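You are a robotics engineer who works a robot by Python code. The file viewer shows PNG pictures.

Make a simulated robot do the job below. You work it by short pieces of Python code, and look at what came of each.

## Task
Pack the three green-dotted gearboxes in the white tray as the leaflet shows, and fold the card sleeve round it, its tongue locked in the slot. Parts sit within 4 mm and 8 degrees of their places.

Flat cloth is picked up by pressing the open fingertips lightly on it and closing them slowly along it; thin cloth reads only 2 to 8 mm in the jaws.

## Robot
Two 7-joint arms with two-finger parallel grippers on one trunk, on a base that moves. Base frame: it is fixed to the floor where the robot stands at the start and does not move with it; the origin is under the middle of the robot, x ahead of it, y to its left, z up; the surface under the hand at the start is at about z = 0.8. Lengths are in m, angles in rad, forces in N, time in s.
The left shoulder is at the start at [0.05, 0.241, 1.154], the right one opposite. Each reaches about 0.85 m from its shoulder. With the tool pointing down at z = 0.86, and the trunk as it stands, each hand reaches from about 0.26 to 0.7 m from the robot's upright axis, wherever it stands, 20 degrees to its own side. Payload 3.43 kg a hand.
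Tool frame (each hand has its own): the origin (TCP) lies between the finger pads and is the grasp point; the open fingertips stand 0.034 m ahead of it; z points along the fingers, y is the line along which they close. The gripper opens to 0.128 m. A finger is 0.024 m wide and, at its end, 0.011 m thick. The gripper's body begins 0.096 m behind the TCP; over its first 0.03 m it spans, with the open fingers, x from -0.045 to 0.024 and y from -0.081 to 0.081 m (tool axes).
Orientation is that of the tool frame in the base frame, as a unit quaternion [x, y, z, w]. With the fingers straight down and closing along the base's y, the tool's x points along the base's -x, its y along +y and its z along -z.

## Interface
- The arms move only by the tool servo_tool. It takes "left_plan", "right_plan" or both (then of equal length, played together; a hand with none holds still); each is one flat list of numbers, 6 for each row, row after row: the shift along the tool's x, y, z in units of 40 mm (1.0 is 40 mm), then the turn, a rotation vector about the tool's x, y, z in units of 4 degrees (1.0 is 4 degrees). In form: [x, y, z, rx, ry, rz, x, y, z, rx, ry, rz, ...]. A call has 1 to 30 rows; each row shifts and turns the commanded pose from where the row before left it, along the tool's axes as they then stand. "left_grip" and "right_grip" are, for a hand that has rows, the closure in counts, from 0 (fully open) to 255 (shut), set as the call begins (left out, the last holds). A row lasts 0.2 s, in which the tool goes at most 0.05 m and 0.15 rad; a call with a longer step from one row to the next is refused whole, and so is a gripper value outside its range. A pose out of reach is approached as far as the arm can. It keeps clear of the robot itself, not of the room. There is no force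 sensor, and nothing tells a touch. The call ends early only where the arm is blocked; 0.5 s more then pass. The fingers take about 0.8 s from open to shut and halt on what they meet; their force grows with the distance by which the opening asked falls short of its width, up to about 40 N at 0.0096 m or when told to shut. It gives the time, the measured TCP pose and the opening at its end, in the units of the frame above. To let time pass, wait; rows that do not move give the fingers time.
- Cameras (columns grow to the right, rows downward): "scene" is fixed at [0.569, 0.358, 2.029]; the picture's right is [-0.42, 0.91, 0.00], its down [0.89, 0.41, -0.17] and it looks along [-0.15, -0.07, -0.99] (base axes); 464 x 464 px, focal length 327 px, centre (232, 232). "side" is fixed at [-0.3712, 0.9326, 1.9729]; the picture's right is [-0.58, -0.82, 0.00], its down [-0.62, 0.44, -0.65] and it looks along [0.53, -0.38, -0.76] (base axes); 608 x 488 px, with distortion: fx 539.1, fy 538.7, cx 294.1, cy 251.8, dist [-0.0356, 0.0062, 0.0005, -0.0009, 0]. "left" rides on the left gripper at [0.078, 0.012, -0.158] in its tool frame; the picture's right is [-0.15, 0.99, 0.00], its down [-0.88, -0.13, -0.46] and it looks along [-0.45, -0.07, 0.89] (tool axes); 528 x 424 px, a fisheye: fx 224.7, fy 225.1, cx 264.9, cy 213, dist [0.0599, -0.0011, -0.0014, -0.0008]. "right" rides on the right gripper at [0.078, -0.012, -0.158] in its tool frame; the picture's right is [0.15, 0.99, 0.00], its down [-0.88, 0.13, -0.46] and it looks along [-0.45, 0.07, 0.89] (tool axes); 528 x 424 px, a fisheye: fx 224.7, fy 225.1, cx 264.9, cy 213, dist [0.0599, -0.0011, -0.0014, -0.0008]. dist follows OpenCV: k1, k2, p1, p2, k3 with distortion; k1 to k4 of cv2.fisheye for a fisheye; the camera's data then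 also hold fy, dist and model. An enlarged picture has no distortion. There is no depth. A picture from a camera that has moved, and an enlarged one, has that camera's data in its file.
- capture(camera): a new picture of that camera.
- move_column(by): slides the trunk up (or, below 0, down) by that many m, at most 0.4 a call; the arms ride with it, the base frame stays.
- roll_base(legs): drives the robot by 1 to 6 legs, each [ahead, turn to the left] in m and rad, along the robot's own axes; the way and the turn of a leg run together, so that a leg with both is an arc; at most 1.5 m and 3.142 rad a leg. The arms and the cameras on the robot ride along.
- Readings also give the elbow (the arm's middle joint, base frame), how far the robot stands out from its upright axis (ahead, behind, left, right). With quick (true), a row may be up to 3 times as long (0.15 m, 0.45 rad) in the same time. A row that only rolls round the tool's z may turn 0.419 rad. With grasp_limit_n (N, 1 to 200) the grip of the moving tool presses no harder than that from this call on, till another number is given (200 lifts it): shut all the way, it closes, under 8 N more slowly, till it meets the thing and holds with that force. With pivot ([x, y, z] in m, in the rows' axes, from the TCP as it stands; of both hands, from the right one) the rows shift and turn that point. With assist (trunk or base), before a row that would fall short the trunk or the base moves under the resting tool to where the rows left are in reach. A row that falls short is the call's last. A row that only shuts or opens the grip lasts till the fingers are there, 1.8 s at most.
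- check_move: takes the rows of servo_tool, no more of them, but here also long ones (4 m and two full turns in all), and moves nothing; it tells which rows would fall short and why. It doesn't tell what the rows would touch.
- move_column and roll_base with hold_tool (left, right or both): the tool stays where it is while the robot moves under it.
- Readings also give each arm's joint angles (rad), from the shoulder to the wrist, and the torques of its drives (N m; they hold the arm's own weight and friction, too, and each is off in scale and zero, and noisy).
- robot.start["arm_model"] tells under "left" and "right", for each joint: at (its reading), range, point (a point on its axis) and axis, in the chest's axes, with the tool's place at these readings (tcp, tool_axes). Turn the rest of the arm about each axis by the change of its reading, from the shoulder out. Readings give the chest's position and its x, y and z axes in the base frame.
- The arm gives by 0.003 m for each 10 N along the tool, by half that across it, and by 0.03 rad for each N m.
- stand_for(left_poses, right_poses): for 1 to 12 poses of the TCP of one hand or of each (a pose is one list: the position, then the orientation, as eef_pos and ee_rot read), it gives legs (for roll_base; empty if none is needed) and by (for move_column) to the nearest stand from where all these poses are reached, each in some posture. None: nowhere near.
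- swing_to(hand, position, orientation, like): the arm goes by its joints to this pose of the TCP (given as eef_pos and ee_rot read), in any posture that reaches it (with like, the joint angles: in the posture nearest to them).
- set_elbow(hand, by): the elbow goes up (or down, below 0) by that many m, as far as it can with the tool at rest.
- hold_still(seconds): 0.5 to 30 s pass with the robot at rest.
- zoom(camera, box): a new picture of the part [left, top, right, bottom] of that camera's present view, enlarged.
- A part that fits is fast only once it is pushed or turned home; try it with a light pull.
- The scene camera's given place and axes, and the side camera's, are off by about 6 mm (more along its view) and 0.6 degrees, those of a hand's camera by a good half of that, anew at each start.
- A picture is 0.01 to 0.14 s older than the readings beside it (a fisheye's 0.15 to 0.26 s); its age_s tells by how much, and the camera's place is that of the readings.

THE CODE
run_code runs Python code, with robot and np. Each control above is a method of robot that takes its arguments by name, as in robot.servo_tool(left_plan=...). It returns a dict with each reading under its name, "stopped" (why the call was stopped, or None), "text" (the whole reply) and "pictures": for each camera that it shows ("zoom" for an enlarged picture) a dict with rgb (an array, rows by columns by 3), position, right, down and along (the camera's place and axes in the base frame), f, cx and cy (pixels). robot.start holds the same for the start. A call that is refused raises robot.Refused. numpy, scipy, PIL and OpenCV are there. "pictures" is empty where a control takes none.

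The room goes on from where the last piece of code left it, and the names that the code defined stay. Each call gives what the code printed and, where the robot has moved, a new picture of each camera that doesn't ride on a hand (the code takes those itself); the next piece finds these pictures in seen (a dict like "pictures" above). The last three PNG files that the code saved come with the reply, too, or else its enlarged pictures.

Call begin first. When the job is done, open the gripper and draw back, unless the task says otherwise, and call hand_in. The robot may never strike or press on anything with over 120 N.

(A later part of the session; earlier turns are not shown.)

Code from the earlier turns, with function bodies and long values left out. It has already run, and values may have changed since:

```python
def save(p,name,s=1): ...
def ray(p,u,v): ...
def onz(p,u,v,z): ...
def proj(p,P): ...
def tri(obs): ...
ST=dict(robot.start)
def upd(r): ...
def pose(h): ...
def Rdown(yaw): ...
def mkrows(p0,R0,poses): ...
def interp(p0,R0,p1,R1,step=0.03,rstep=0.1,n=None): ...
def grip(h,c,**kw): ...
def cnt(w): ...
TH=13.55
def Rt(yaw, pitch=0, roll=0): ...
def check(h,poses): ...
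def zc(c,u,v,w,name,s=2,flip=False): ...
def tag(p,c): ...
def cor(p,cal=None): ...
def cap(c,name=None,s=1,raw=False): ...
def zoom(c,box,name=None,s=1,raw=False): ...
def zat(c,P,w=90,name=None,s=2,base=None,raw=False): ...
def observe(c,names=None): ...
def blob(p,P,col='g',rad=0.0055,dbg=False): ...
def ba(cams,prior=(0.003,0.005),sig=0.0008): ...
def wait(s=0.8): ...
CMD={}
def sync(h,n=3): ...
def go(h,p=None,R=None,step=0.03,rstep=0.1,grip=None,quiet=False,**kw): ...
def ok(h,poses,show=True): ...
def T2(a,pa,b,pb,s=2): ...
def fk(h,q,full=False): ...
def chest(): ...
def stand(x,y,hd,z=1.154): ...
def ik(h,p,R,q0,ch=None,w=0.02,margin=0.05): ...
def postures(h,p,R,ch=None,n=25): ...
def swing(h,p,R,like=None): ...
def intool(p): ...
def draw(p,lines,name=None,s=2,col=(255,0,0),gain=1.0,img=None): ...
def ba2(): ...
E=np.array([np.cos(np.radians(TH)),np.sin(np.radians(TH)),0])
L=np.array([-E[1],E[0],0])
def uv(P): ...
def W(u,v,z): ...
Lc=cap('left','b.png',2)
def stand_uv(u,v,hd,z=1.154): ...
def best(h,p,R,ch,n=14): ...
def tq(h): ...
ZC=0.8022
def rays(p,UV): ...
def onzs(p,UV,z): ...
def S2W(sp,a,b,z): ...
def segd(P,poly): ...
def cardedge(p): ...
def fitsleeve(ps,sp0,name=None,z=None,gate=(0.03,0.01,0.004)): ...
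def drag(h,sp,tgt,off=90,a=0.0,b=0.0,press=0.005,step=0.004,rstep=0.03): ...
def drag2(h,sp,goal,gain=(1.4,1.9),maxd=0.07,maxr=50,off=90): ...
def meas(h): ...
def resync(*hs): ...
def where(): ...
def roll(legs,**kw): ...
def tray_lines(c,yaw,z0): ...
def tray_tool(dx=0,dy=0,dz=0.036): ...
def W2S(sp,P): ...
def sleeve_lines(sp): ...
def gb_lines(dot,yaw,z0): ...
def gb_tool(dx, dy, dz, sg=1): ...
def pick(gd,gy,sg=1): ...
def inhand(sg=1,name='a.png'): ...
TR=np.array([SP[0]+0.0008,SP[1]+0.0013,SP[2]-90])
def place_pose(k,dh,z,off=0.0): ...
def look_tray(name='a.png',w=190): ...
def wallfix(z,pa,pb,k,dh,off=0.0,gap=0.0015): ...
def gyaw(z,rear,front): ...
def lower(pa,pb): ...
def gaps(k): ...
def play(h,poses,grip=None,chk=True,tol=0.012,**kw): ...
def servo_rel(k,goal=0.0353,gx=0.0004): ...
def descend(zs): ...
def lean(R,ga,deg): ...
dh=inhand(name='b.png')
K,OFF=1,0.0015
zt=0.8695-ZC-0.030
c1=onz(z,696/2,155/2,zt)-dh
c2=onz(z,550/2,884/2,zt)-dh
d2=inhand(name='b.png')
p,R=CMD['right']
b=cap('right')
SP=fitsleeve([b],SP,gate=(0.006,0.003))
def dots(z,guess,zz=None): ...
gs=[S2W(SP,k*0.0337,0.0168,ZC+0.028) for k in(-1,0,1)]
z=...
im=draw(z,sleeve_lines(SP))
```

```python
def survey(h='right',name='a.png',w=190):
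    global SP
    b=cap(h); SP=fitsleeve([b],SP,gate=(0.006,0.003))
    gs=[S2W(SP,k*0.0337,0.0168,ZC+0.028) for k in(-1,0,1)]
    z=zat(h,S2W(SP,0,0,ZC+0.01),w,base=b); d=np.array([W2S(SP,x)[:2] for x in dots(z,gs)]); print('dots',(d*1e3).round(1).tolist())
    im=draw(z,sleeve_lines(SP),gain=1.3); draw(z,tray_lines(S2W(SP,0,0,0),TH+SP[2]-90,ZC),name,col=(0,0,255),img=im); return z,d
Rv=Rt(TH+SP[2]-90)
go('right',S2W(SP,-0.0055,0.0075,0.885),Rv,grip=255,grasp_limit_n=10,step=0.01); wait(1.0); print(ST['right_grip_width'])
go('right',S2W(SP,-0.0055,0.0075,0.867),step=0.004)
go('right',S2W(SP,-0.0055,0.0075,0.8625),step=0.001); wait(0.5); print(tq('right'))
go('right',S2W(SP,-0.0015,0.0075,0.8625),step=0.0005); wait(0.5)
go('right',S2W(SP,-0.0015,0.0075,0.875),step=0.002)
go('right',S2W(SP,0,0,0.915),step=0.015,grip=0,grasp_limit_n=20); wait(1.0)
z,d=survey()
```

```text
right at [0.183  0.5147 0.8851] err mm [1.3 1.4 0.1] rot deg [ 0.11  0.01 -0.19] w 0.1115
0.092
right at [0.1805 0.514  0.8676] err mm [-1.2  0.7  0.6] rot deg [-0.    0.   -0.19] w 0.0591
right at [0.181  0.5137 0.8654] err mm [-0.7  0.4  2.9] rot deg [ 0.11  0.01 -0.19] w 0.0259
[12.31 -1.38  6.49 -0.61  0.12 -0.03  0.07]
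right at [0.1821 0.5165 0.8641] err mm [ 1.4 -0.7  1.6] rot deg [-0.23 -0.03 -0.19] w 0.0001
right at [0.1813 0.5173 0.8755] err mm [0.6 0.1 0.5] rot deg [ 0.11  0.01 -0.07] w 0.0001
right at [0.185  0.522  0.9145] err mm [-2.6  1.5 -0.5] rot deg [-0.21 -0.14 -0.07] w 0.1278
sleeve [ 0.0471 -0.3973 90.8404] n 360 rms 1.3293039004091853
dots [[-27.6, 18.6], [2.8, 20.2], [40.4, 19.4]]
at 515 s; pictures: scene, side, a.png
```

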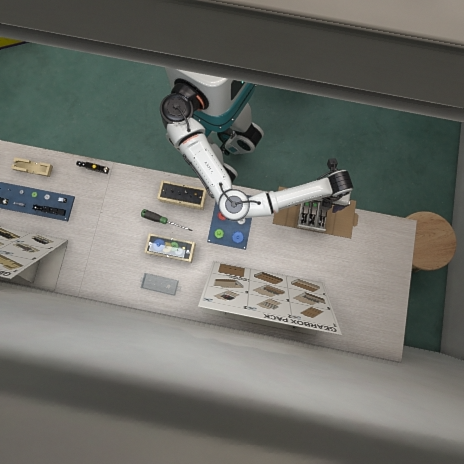

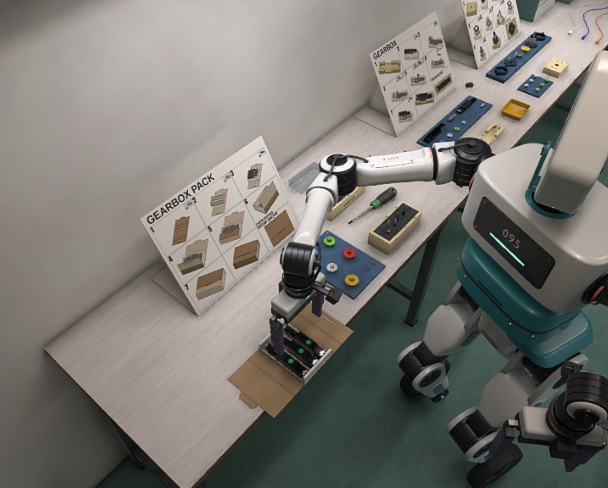

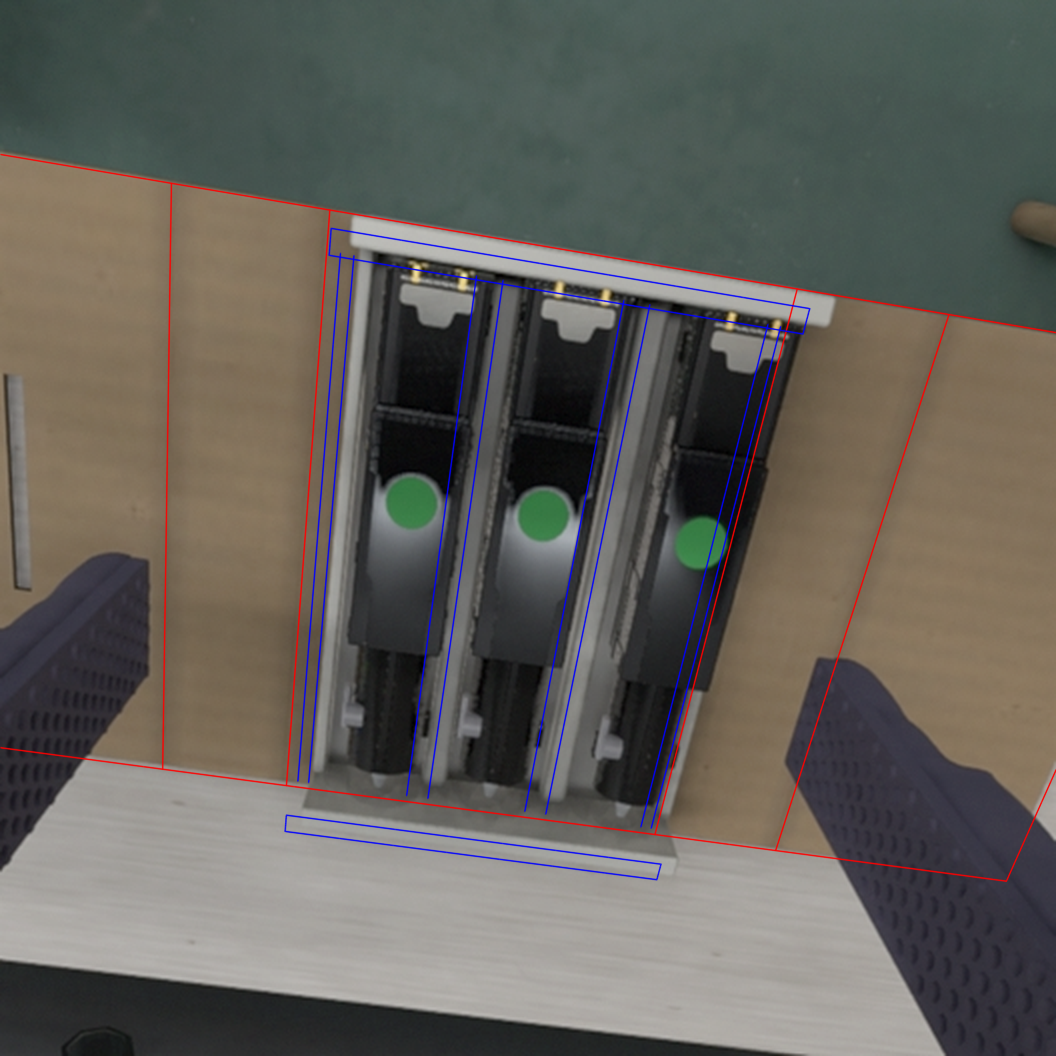

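```python
mid=(d[0]+d[1])/2; Rv=Rt(TH+SP[2]-90)
grip('right',cnt(0.019),grasp_limit_n=200); wait(1.0); print(ST['right_grip_width'])
go('right',S2W(SP,mid[0],mid[1]-0.010,0.885),Rv,step=0.01)
assert abs(ST['right_grip_width']-0.019)<0.002
go('right',S2W(SP,mid[0],mid[1]-0.010,0.868),step=0.004); wait(0.5); t0=tq('right')
go('right',S2W(SP,mid[0],mid[1]-0.010,0.8615),step=0.001); wait(0.5); print(tq('right')-t0)
zat('side',W(SP[0],SP[1],0.82),80,'b.png',1.5)
grip('right',cnt(0.024)); wait(0.8); print(ST['right_grip_width'])
go('right',S2W(SP,mid[0],mid[1]-0.010,0.875),step=0.002)
go('right',S2W(SP,0,0,0.915),step=0.015,grip=0); wait(1.0)
z,d=survey(); print(np.diff(d[:,0])*1e3)
```

```text
right width 0.0185
0.0185
right at [0.181  0.5138 0.8857] err mm [ 1.4 -1.7  0.7] rot deg [ 0.    0.   -0.25] w 0.0185
right at [0.1794 0.5146 0.8676] err mm [-0.2 -0.9 -0.4] rot deg [-0.    0.   -0.25] w 0.0185
right at [0.1799 0.5166 0.865 ] err mm [0.3 1.1 3.5] rot deg [-0.    0.   -0.25] w 0.0185
[-3.29 -1.01 -2.29 -0.54  0.09 -0.27 -0.01]
right width 0.0239
0.0239
right at [0.179  0.5152 0.8748] err mm [-0.6 -0.3 -0.2] rot deg [-0.    0.   -0.25] w 0.0237
right at [0.1848 0.5291 0.915 ] err mm [-0.8 -0.7  0. ] rot deg [-0.01  0.11 -0.14] w 0.1279
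sleeve [ 0.0472 -0.3995 90.6281] n 363 rms 1.1218055806921101
dots [[-29.7, 19.3], [6.9, 20.2], [41.1, 19.4]]
[36.6092 34.164 ]
at 528 s; pictures: scene, side, b.png, a.png
```

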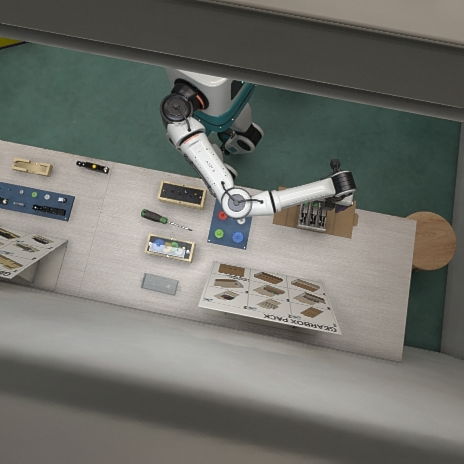

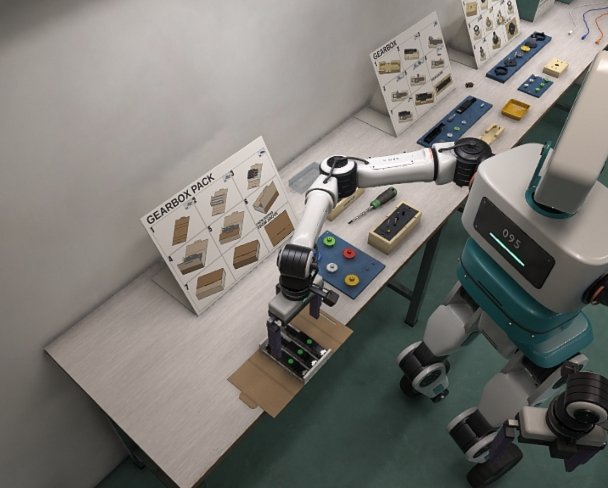

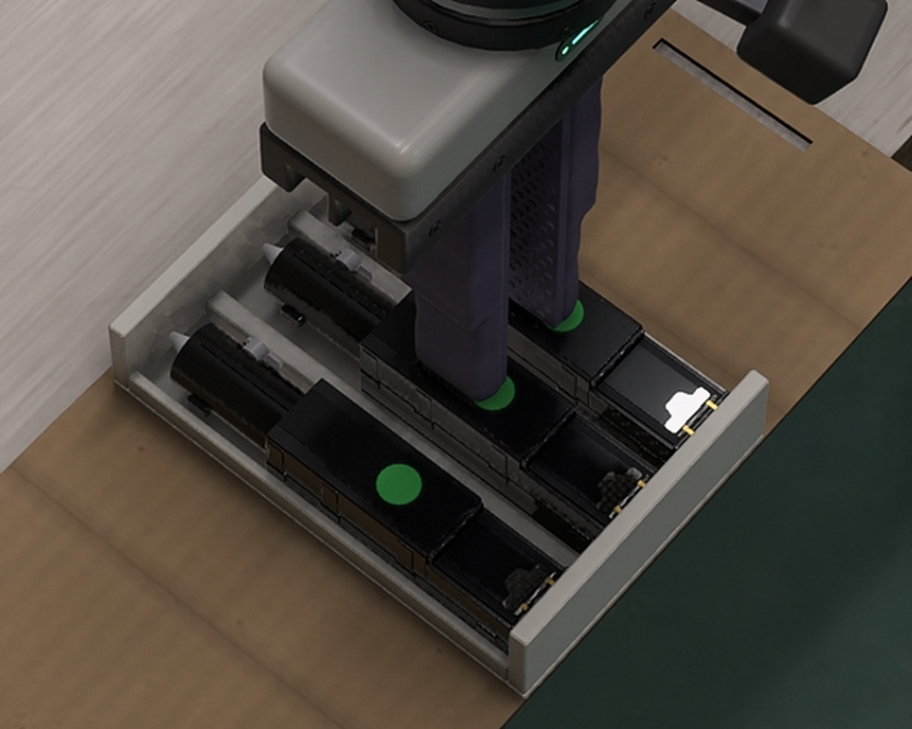

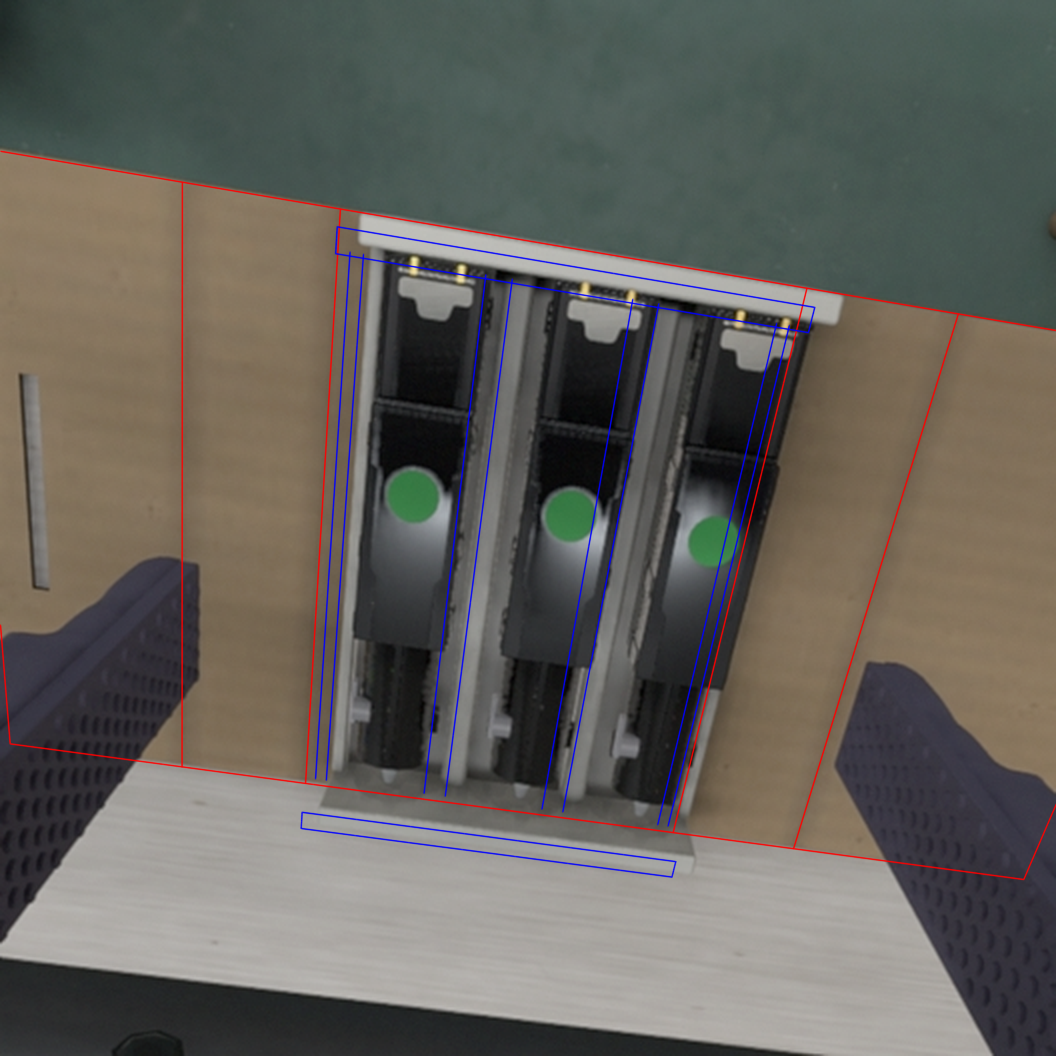

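```python
def trayoff(z,nr,nl,fl):
    A,B,C=[W2S(SP,onz(z,a[0]/2,a[1]/2,ZC+0.030))[:2] for a in(nr,nl,fl)]
    print('corners',A*1e3,B*1e3,C*1e3)
    yaw=np.degrees(np.arctan2(B[1]-A[1],B[0]-A[0])); yaw2=np.degrees(np.arctan2(C[0]-B[0],B[1]-C[1])); y=(yaw+yaw2)/2
    c=(A+B)/2+0.072*np.array([np.sin(np.radians(y)),-np.cos(np.radians(y))]); print('tray off mm',c*1e3,'yaw',yaw,yaw2); return c,y
c,y=trayoff(z,(360,214),(844,295),(692,872))
Rv=Rt(TH+SP[2]-90+y)
grip('right',cnt(0.116)); wait(0.5)
go('right',S2W(SP,c[0],c[1]+0.006,0.875),Rv,step=0.01)
go('right',S2W(SP,c[0],c[1]+0.006,0.8385),step=0.004); wait(0.5); print(tq('right'))
grip('right',255,grasp_limit_n=25); wait(1.0); print(ST['right_grip_width'])
go('right',S2W(SP,c[0],c[1]+0.006,0.8425),step=0.001); wait(0.5)
go('right',S2W(SP,0,0.006,0.8425),Rt(TH+SP[2]-90),step=0.001); wait()
b=cap('right'); SP=fitsleeve([b],SP,gate=(0.006,0.003)); z=zat('right',S2W(SP,0,0.03,ZC),210,base=b); print('dots',[W2S(SP,x)[:2]*1e3 for x in dots(z,[S2W(SP,k*0.035,0.0168,ZC+0.032) for k in(-1,0,1)],ZC+0.032)])
im=draw(z,sleeve_lines(SP),gain=1.3); draw(z,tray_lines(S2W(SP,0,0,0),TH+SP[2]-90,ZC+0.004),'a.png',col=(0,0,255),img=im);
```

```text
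corners [-45.8872  75.0196] [55.6918 75.2182] [ 55.3185 -69.5753]
tray off mm [4.8799 3.1189] yaw 0.11201847693121328 -0.14770125446243365
right width 0.1159
right at [0.175  0.5301 0.8752] err mm [-1.2 -0.1  0.2] rot deg [-0.01  0.11  0.09] w 0.1159
right at [0.1763 0.5292 0.8389] err mm [ 0.1 -1.   0.4] rot deg [-0.01  0.11  0.09] w 0.1159
[15.16  0.01  7.67 -0.04  0.08  0.03  0.08]
right width 0.1013
0.1014
right at [0.1772 0.5315 0.8432] err mm [1.  1.3 0.7] rot deg [ 0.   -0.    0.09] w 0.1014
right at [0.1805 0.5271 0.8424] err mm [ 0.1  0.9 -0.1] rot deg [-0.01  0.11  0.07] w 0.1014
sleeve [ 0.0462 -0.3983 90.7527] n 438 rms 0.9400361488365191
dots [array([-35.4977,  15.6671]), array([-0.048 , 16.6532]), array([34.1094, 16.0074])]
at 540 s; pictures: scene, side, a.png
```

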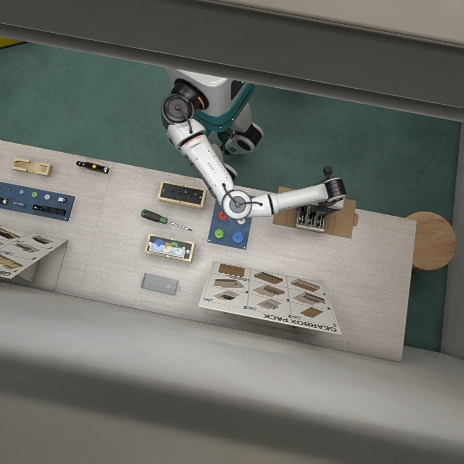

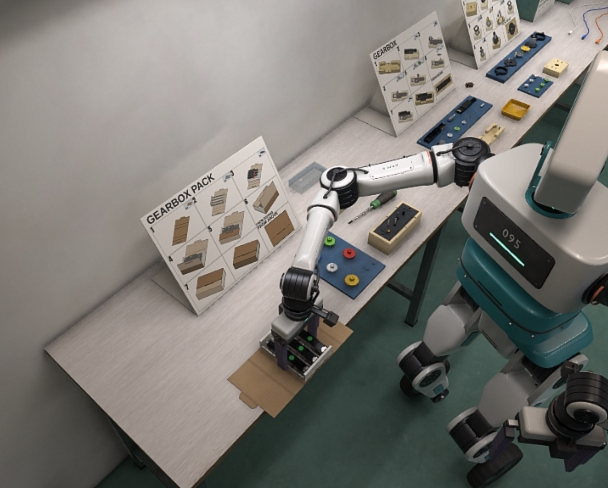

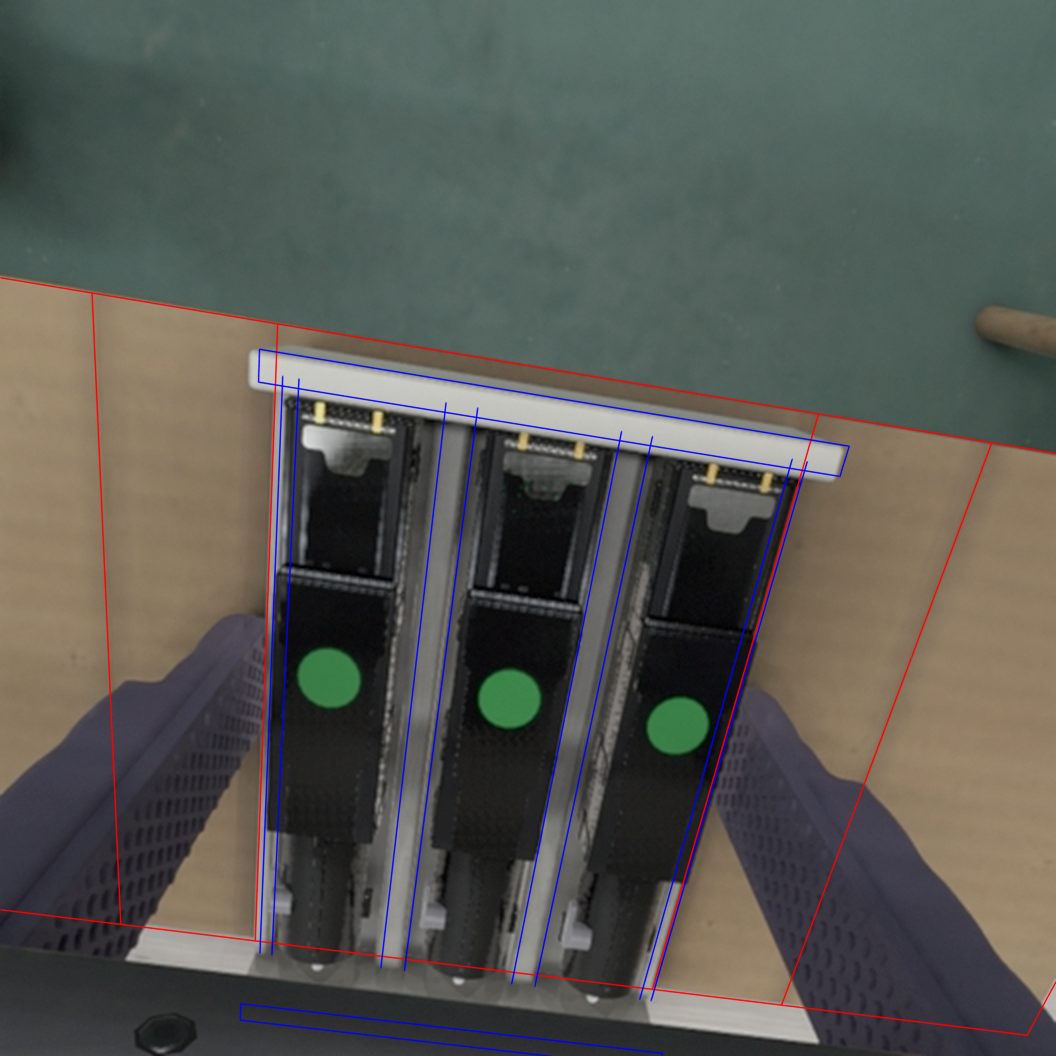

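```python
p,R=CMD['right']; p=p+L*0.0005
go('right',p*[1,1,0]+[0,0,0.838],step=0.001); wait(0.5)
grip('right',cnt(0.116),grasp_limit_n=200); wait(0.6)
go('right',p*[1,1,0]+[0,0,0.87],step=0.005,quiet=True)
go('right',S2W(SP,0,0,0.915),step=0.015,grip=0); wait()
z,d=survey()
```

```text
right at [0.1819 0.5269 0.8387] err mm [1.6 0.2 0.7] rot deg [-0.01  0.11  0.07] w 0.1014
right width 0.1162
right at [0.1848 0.5278 0.9144] err mm [-0.2 -0.8 -0.6] rot deg [0.1  0.13 0.07] w 0.1277
sleeve [ 0.0474 -0.3981 90.7347] n 362 rms 1.0176634718038096
dots [[-35.7, 16.1], [-0.2, 17.1], [34.1, 16.4]]
at 546 s; pictures: scene, side, a.png
```

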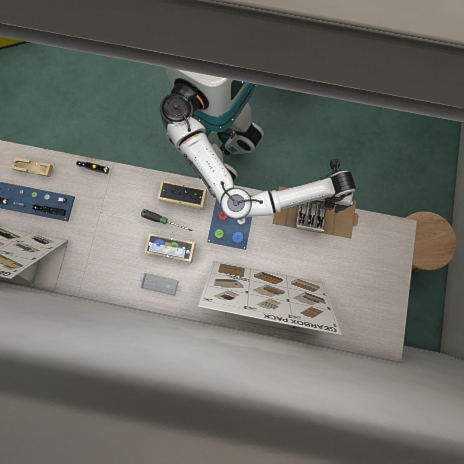

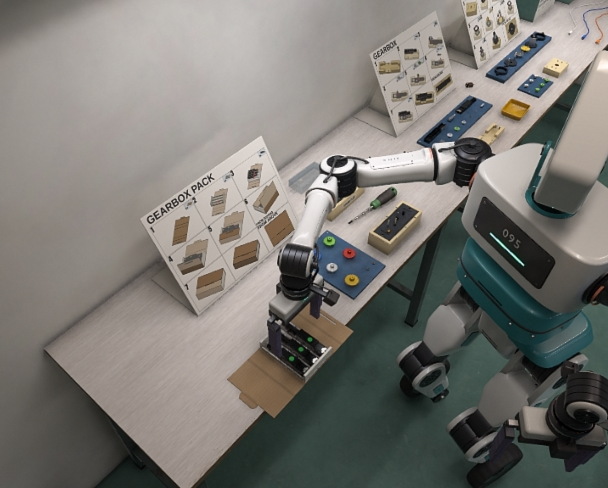

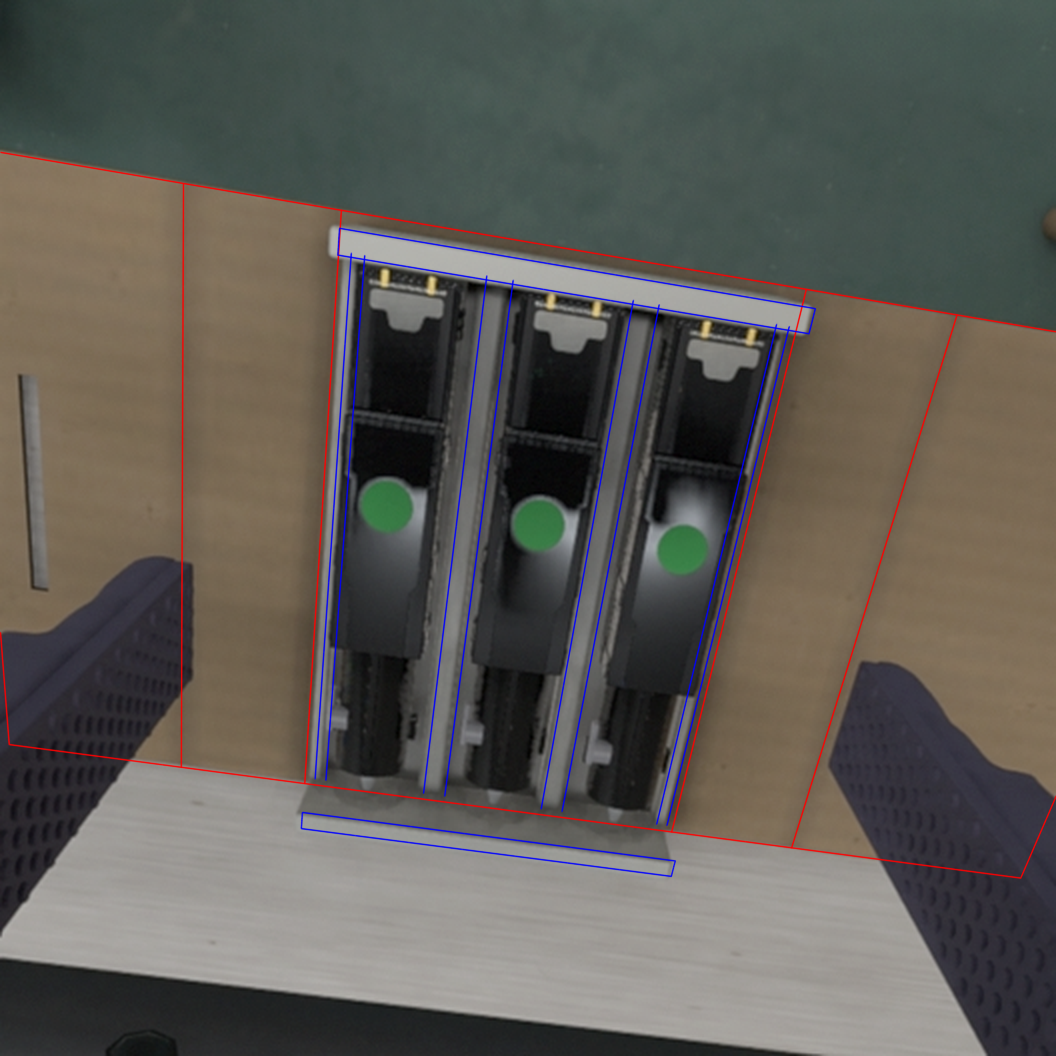

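```python
go('right',W(0.0,-0.52,0.98),Rt(TH+20),quiet=True)
p,R=CMD['left']; print(uv(p),R.apply([-1,0,0])@E,R.apply([-1,0,0])@L)
go('left',p,Rt(TH+165,20)); wait()
Lq=cap('left','a.png',2); save(Lc,'b.png',2)
```

```text
[-0.5006 -0.4384  0.9871] -0.5467207678487515 0.8373142074930809
left at [-0.3366  0.3589  0.9863] err mm [ 0.6 -2.6 -0.8] rot deg [-0.12  0.15  0.08] w 0.128
at 551 s; pictures: scene, side, a.png, b.png
```

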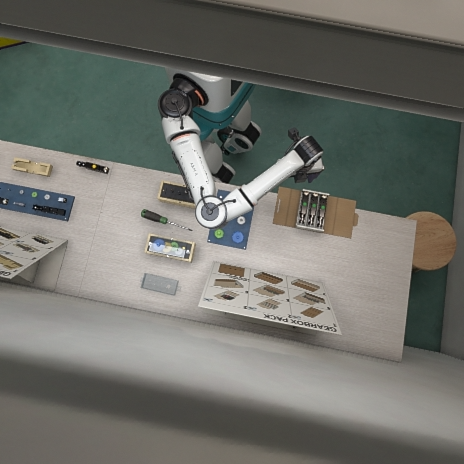

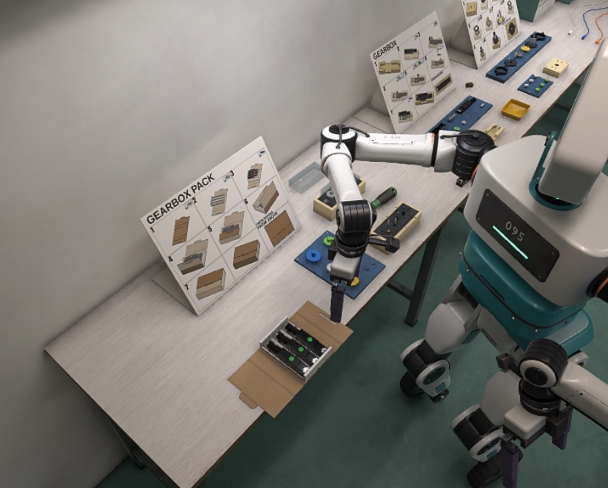

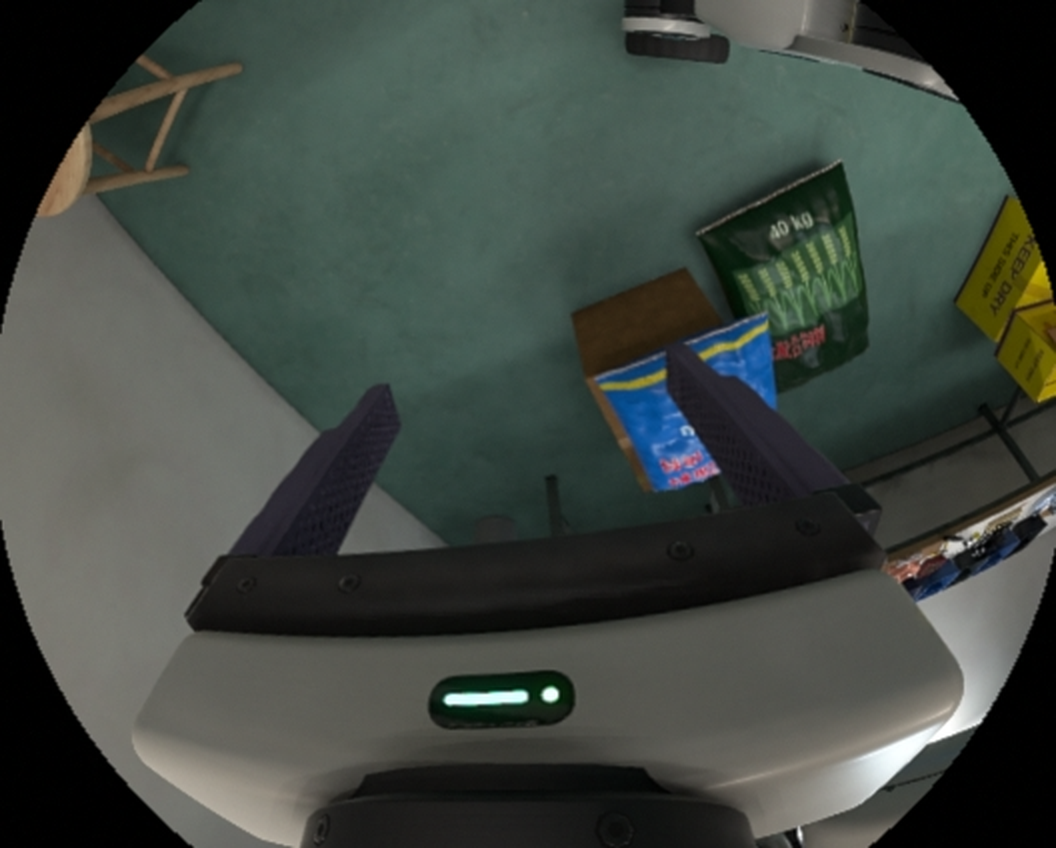

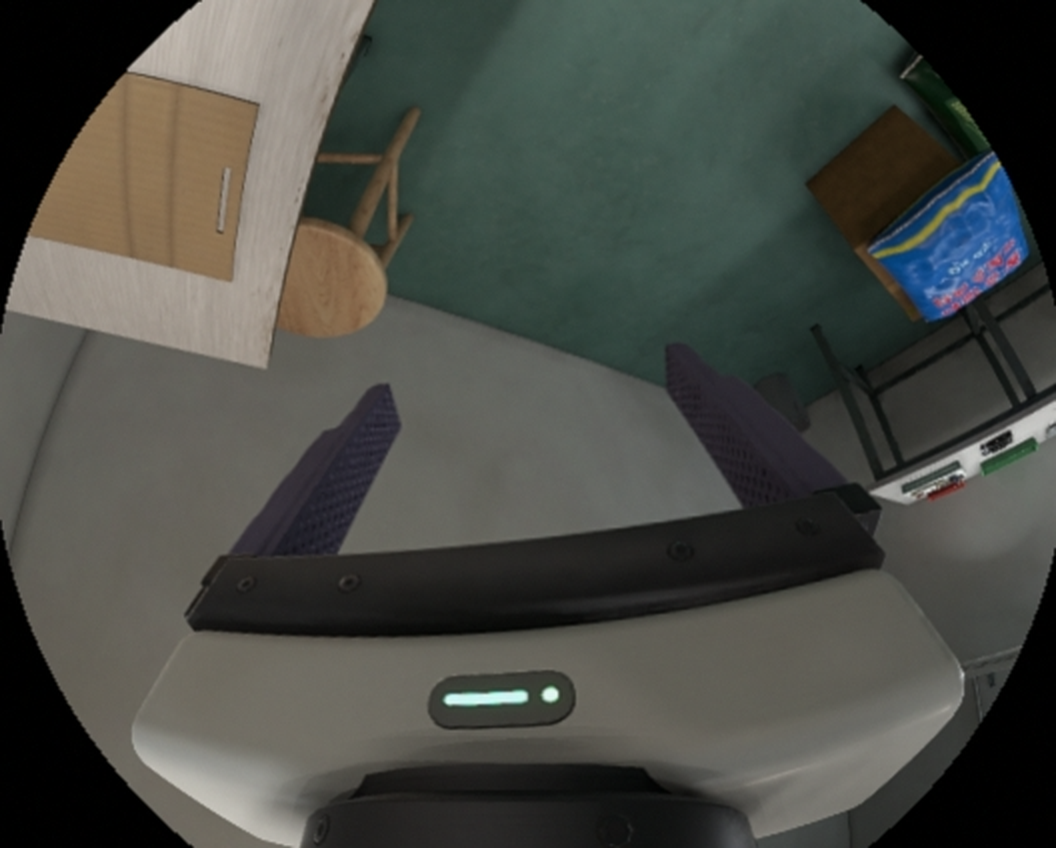

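```python
X,e=T2(Lq,(594,377),Lc,(868,250)); print('bag',uv(X),e)
print('green',uv(onz(Lq,697/2,234/2,0.05)),uv(onz(Lq,840/2,162/2,0.05)),'stool',uv(onz(Lq,241/2,68/2,0)))
ch=stand_uv(-0.55,-0.40,0,1.154)
for h,sg in(('right',-1),('left',1)):
    print(h)
    p=W(-0.042,-0.398+sg*0.12,0.802)
    for mg,q,el in postures(h,p,Rt(TH,90,sg*90),ch,30)[:12]:
        out=[]; qq=q.copy()
        for a,zz,rl in[(0.10,0.85,135),(0.056,0.87,180),(0.03,0.86,225),(0.02,0.845,270)]:
            qq,e=ik(h,W(-0.042,-0.398+sg*a,zz),Rt(TH,90,sg*rl),qq,ch); out.append(round(e,3))
        print(round(mg,2),np.round(q,2),np.round(el,2),'->',np.round(qq,2),out)
```

```text
bag [-1.0515 -0.4004  0.3551] [0.00119977352834925, 0.0011997735283494437]
green [-0.9651 -0.7642  0.05  ] [-0.8778 -1.1993  0.05  ] stool [-0.1164  0.0561  0.    ]
right
0.82 [ 0.31  0.51 -1.24  1.69 -1.21 -1.15  0.26] [ 0.14 -0.37 -0.27] -> [ 0.81  0.26 -1.79  1.66 -0.8  -1.6  -2.86] [np.float64(0.0), np.float64(0.0), np.float64(0.0), np.float64(0.0)]
0.75 [ 0.44  0.53 -1.42  1.69 -1.12 -1.26  0.31] [ 0.17 -0.38 -0.25] -> [ 0.98  0.21 -2.    1.66 -0.62 -1.72 -2.72] [np.float64(0.0), np.float64(0.0), np.float64(0.0), np.float64(0.0)]
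0.74 [ 0.45  0.54 -1.43  1.69 -1.12 -1.26  0.31] [ 0.17 -0.38 -0.25] -> [ 0.99  0.2  -2.01  1.66 -0.61 -1.73 -2.72] [np.float64(0.0), np.float64(0.0), np.float64(0.0), np.float64(0.0)]
0.67 [ 0.54  0.54 -1.54  1.69 -1.06 -1.33  0.35] [ 0.19 -0.38 -0.24] -> [ 1.1   0.14 -2.15  1.66 -0.48 -1.79 -2.61] [np.float64(0.0), np.float64(0.0), np.float64(0.0), np.float64(0.0)]
0.5 [ 0.77  0.52 -1.84  1.69 -0.9  -1.51  0.47] [ 0.24 -0.38 -0.2 ] -> [ 1.34 -0.07 -2.46  1.66 -0.09 -1.89 -2.28] [np.float64(0.0), np.float64(0.0), np.float64(0.0), np.float64(0.0)]
0.39 [-0.23 -0.01 -0.38  1.69 -1.88 -0.39  0.23] [-0.   -0.23 -0.31] -> [-0.26 -0.35 -0.39  1.65 -2.17 -0.34 -2.95] [np.float64(0.0), np.float64(0.0), np.float64(0.0), np.float64(0.021)]
0.22 [ 0.55  0.54 -1.56  1.69  2.09  1.34 -2.79] [ 0.19 -0.38 -0.23] -> [ 1.37 -0.12 -2.52  1.66 -0.02 -1.89 -2.21] [np.float64(0.108), np.float64(0.89), np.float64(1.276), np.float64(0.0)]
0.2 [-0.29 -0.2  -0.21  1.69 -2.43 -0.21  0.62] [-0.02 -0.17 -0.3 ] -> [-0.26 -0.35 -0.39  1.65 -2.17 -0.34 -2.95] [np.float64(0.0), np.float64(0.0), np.float64(0.0), np.float64(0.021)]
0.13 [-0.3  -0.26 -0.15  1.69 -2.74 -0.18  0.88] [-0.02 -0.16 -0.29] -> [-0.26 -0.35 -0.39  1.65 -2.17 -0.34 -2.95] [np.float64(0.0), np.float64(0.0), np.float64(0.0), np.float64(0.021)]
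0.1 [-0.31 -0.3  -0.12  1.69  0.15  0.17 -2.04] [-0.02 -0.15 -0.29] -> [-0.26 -0.35 -0.39  1.65 -2.17 -0.34 -2.95] [np.float64(0.033), np.float64(0.0), np.float64(0.0), np.float64(0.021)]
0.09 [ 0.23  0.47 -1.13  1.69  1.87  1.07 -2.91] [ 0.12 -0.37 -0.27] -> [ 1.37 -0.12 -2.52  1.66 -0.02 -1.89 -2.21] [np.float64(0.108), np.float64(0.89), np.float64(1.276), np.float64(0.0)]
0.08 [-0.3  -0.27 -0.15  1.69 -2.78 -0.18  0.92] [-0.02 -0.16 -0.29] -> [-0.26 -0.35 -0.39  1.65 -2.17 -0.34 -2.95] [np.float64(0.0), np.float64(0.0), np.float64(0.0), np.float64(0.021)]
left
0.81 [ 0.36  0.53 -1.31  1.7  -1.18 -1.19  0.28] [ 0.15  0.38 -0.26] -> [ 0.88  0.26 -1.88  1.67 -0.73 -1.65 -2.81] [np.float64(0.0), np.float64(0.0), np.float64(0.0), np.float64(0.0)]
0.81 [ 0.35  0.53 -1.29  1.7  -1.18 -1.18  0.28] [ 0.15  0.38 -0.26] -> [ 0.86  0.26 -1.86  1.67 -0.75 -1.64 -2.82] [np.float64(0.0), np.float64(0.0), np.float64(0.0), np.float64(0.0)]
0.81 [ 0.31  0.52 -1.24  1.7  -1.21 -1.14  0.26] [ 0.14  0.38 -0.26] -> [ 0.81  0.28 -1.79  1.67 -0.8  -1.6  -2.86] [np.float64(0.0), np.float64(0.0), np.float64(0.0), np.float64(0.0)]
0.81 [ 0.31  0.52 -1.24  1.7  -1.21 -1.14  0.26] [ 0.14  0.38 -0.26] -> [ 0.81  0.28 -1.79  1.67 -0.8  -1.6  -2.87] [np.float64(0.0), np.float64(0.0), np.float64(0.0), np.float64(0.0)]
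0.79 [ 0.05  0.38 -0.88  1.7  -1.4  -0.88  0.18] [ 0.08  0.34 -0.29] -> [ 0.67  0.29 -1.63  1.67 -0.92 -1.5  -2.95] [np.float64(0.0), np.float64(0.0), np.float64(0.0), np.float64(0.0)]
0.73 [-0.02  0.33 -0.78  1.7  -1.46 -0.79  0.16] [ 0.06  0.33 -0.3 ] -> [ 0.67  0.29 -1.63  1.67 -0.92 -1.5  -2.95] [np.float64(0.0), np.float64(0.0), np.float64(0.0), np.float64(0.0)]
0.7 [-0.04  0.3  -0.74  1.7  -1.49 -0.75  0.16] [ 0.05  0.32 -0.3 ] -> [ 0.67  0.29 -1.63  1.67 -0.92 -1.5  -2.95] [np.float64(0.0), np.float64(0.0), np.float64(0.0), np.float64(0.0)]
0.7 [ 0.51  0.55 -1.5   1.7  -1.08 -1.31  0.34] [ 0.19  0.39 -0.24] -> [ 1.07  0.17 -2.11  1.67 -0.53 -1.77 -2.64] [np.float64(0.0), np.float64(0.0), np.float64(0.0), np.float64(0.0)]
0.63 [-0.1   0.23 -0.64  1.7  -1.57 -0.66  0.15] [ 0.03  0.3  -0.3 ] -> [ 0.67  0.29 -1.63  1.67 -0.92 -1.5  -2.95] [np.float64(0.0), np.float64(0.0), np.float64(0.0), np.float64(0.0)]
0.6 [ 0.64  0.55 -1.68  1.7  -1.   -1.41  0.4 ] [ 0.21  0.39 -0.22] -> [ 1.22  0.07 -2.3   1.67 -0.32 -1.85 -2.47] [np.float64(0.0), np.float64(0.0), np.float64(0.0), np.float64(0.0)]
0.59 [ 0.65  0.55 -1.68  1.7  -0.99 -1.41  0.41] [ 0.21  0.39 -0.22] -> [ 1.22  0.06 -2.3   1.67 -0.31 -1.85 -2.46] [np.float64(0.0), np.float64(0.0), np.float64(0.0), np.float64(0.0)]
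0.55 [-0.16  0.15 -0.54  1.7  -1.66 -0.55  0.16] [ 0.02  0.28 -0.31] -> [ 0.67  0.29 -1.63  1.67 -0.92 -1.5  -2.95] [np.float64(0.0), np.float64(0.0), np.float64(0.0), np.float64(0.0)]
at 551 s; pictures: none, as the robot has not moved
```

```python
go('left',CMD['left'][0],Rt(TH+110,0),quiet=True)
P0,hd=where(); dv=np.array([-0.55,-0.40])-P0[:2]; hd2=np.degrees(np.arctan2(dv[1],dv[0]))
P0,hd=roll([[0,hd2-hd],[np.linalg.norm(dv),0]])
P0,hd=roll([[0,-hd]])
print(uv(CMD['left'][0]),uv(CMD['right'][0]),ST['left_joint angles'],ST['right_joint angles'])
```

```text
robot uv [-0.3055 -0.8561  1.1745] heading 69.26 stands out [0.494, 0.28, 0.608, 0.496]
robot uv [-0.5431 -0.4     1.1752] heading 117.46 stands out [0.494, 0.28, 0.609, 0.496]
robot uv [-0.5454 -0.3978  1.1749] heading -1.25 stands out [0.494, 0.28, 0.609, 0.496]
[-0.2154 -0.0746  0.986 ] [-0.1233 -0.5742  0.9809] [1.431, 1.415, -1.237, 2.285, -1.457, 1.73, -1.559] [1.489, 0.721, -1.333, 1.915, -1.569, 1.768, -1.093]
at 565 s; pictures: scene, side
```

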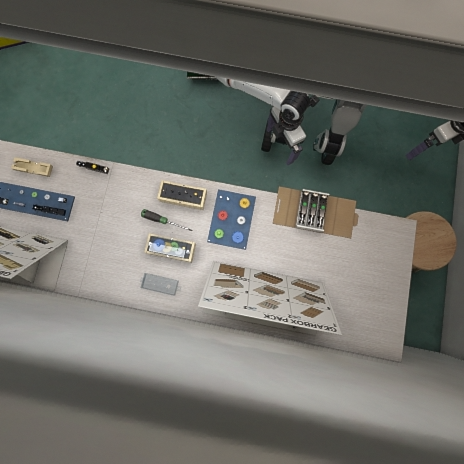

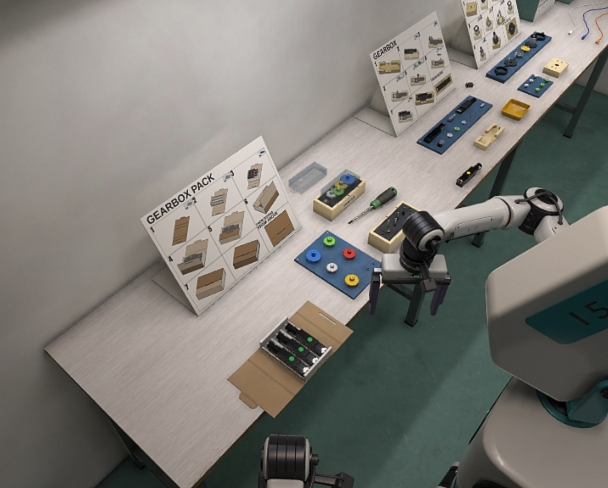

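```python
go('left',W(-0.08,-0.25,0.96),Rt(TH+10,10),quiet=True)
go('left',W(0.02,-0.38,0.92),Rt(TH,15)); wait()
SPL=fitsleeve([cap('left')],SP,'a.png',gate=(0.015,0.006,0.003)); SP=SPL; z,d=survey('left','a.png')
go('left',W(-0.05,-0.18,0.95),Rt(TH,15),quiet=True)
go('right',W(0.02,-0.42,0.92),Rt(TH,15)); wait()
z,d=survey('right','b.png'); SPR=SP; print(SPL,SPR)
go('right',W(-0.10,-0.62,0.96),Rt(TH,15),quiet=True); wait()
Zs=zat('side',W(SP[0],SP[1]+0.02,0.80),150,raw=True); Zc=zat('scene',W(SP[0],SP[1]+0.02,0.80),100,raw=True)
draw(cor(Zs),sleeve_lines(SP),'c.png',s=1.5);
```

```text
left at [0.1571 0.5382 0.9201] err mm [ 1.8 -2.1  0.1] rot deg [0.27 0.22 0.04] w 0.128
sleeve [ 0.0462 -0.3979 90.8145] n 379 rms 0.9998477394030231
sleeve [ 0.0462 -0.398  90.7751] n 381 rms 0.9900879836321022
dots [[-34.9, 15.4], [0.5, 16.5], [34.5, 16.0]]
right at [0.1643 0.5011 0.9224] err mm [-0.3 -0.3  2.4] rot deg [-0.29  0.16 -0.03] w 0.1277
sleeve [ 0.0446 -0.3985 90.9273] n 334 rms 1.523171212330483
dots [[-36.0, 16.0], [-0.8, 16.9], [33.2, 16.2]]
[ 0.0462 -0.3979 90.8145] [ 0.0446 -0.3985 90.9273]
at 578 s; pictures: scene, side, a.png, b.png, c.png
```

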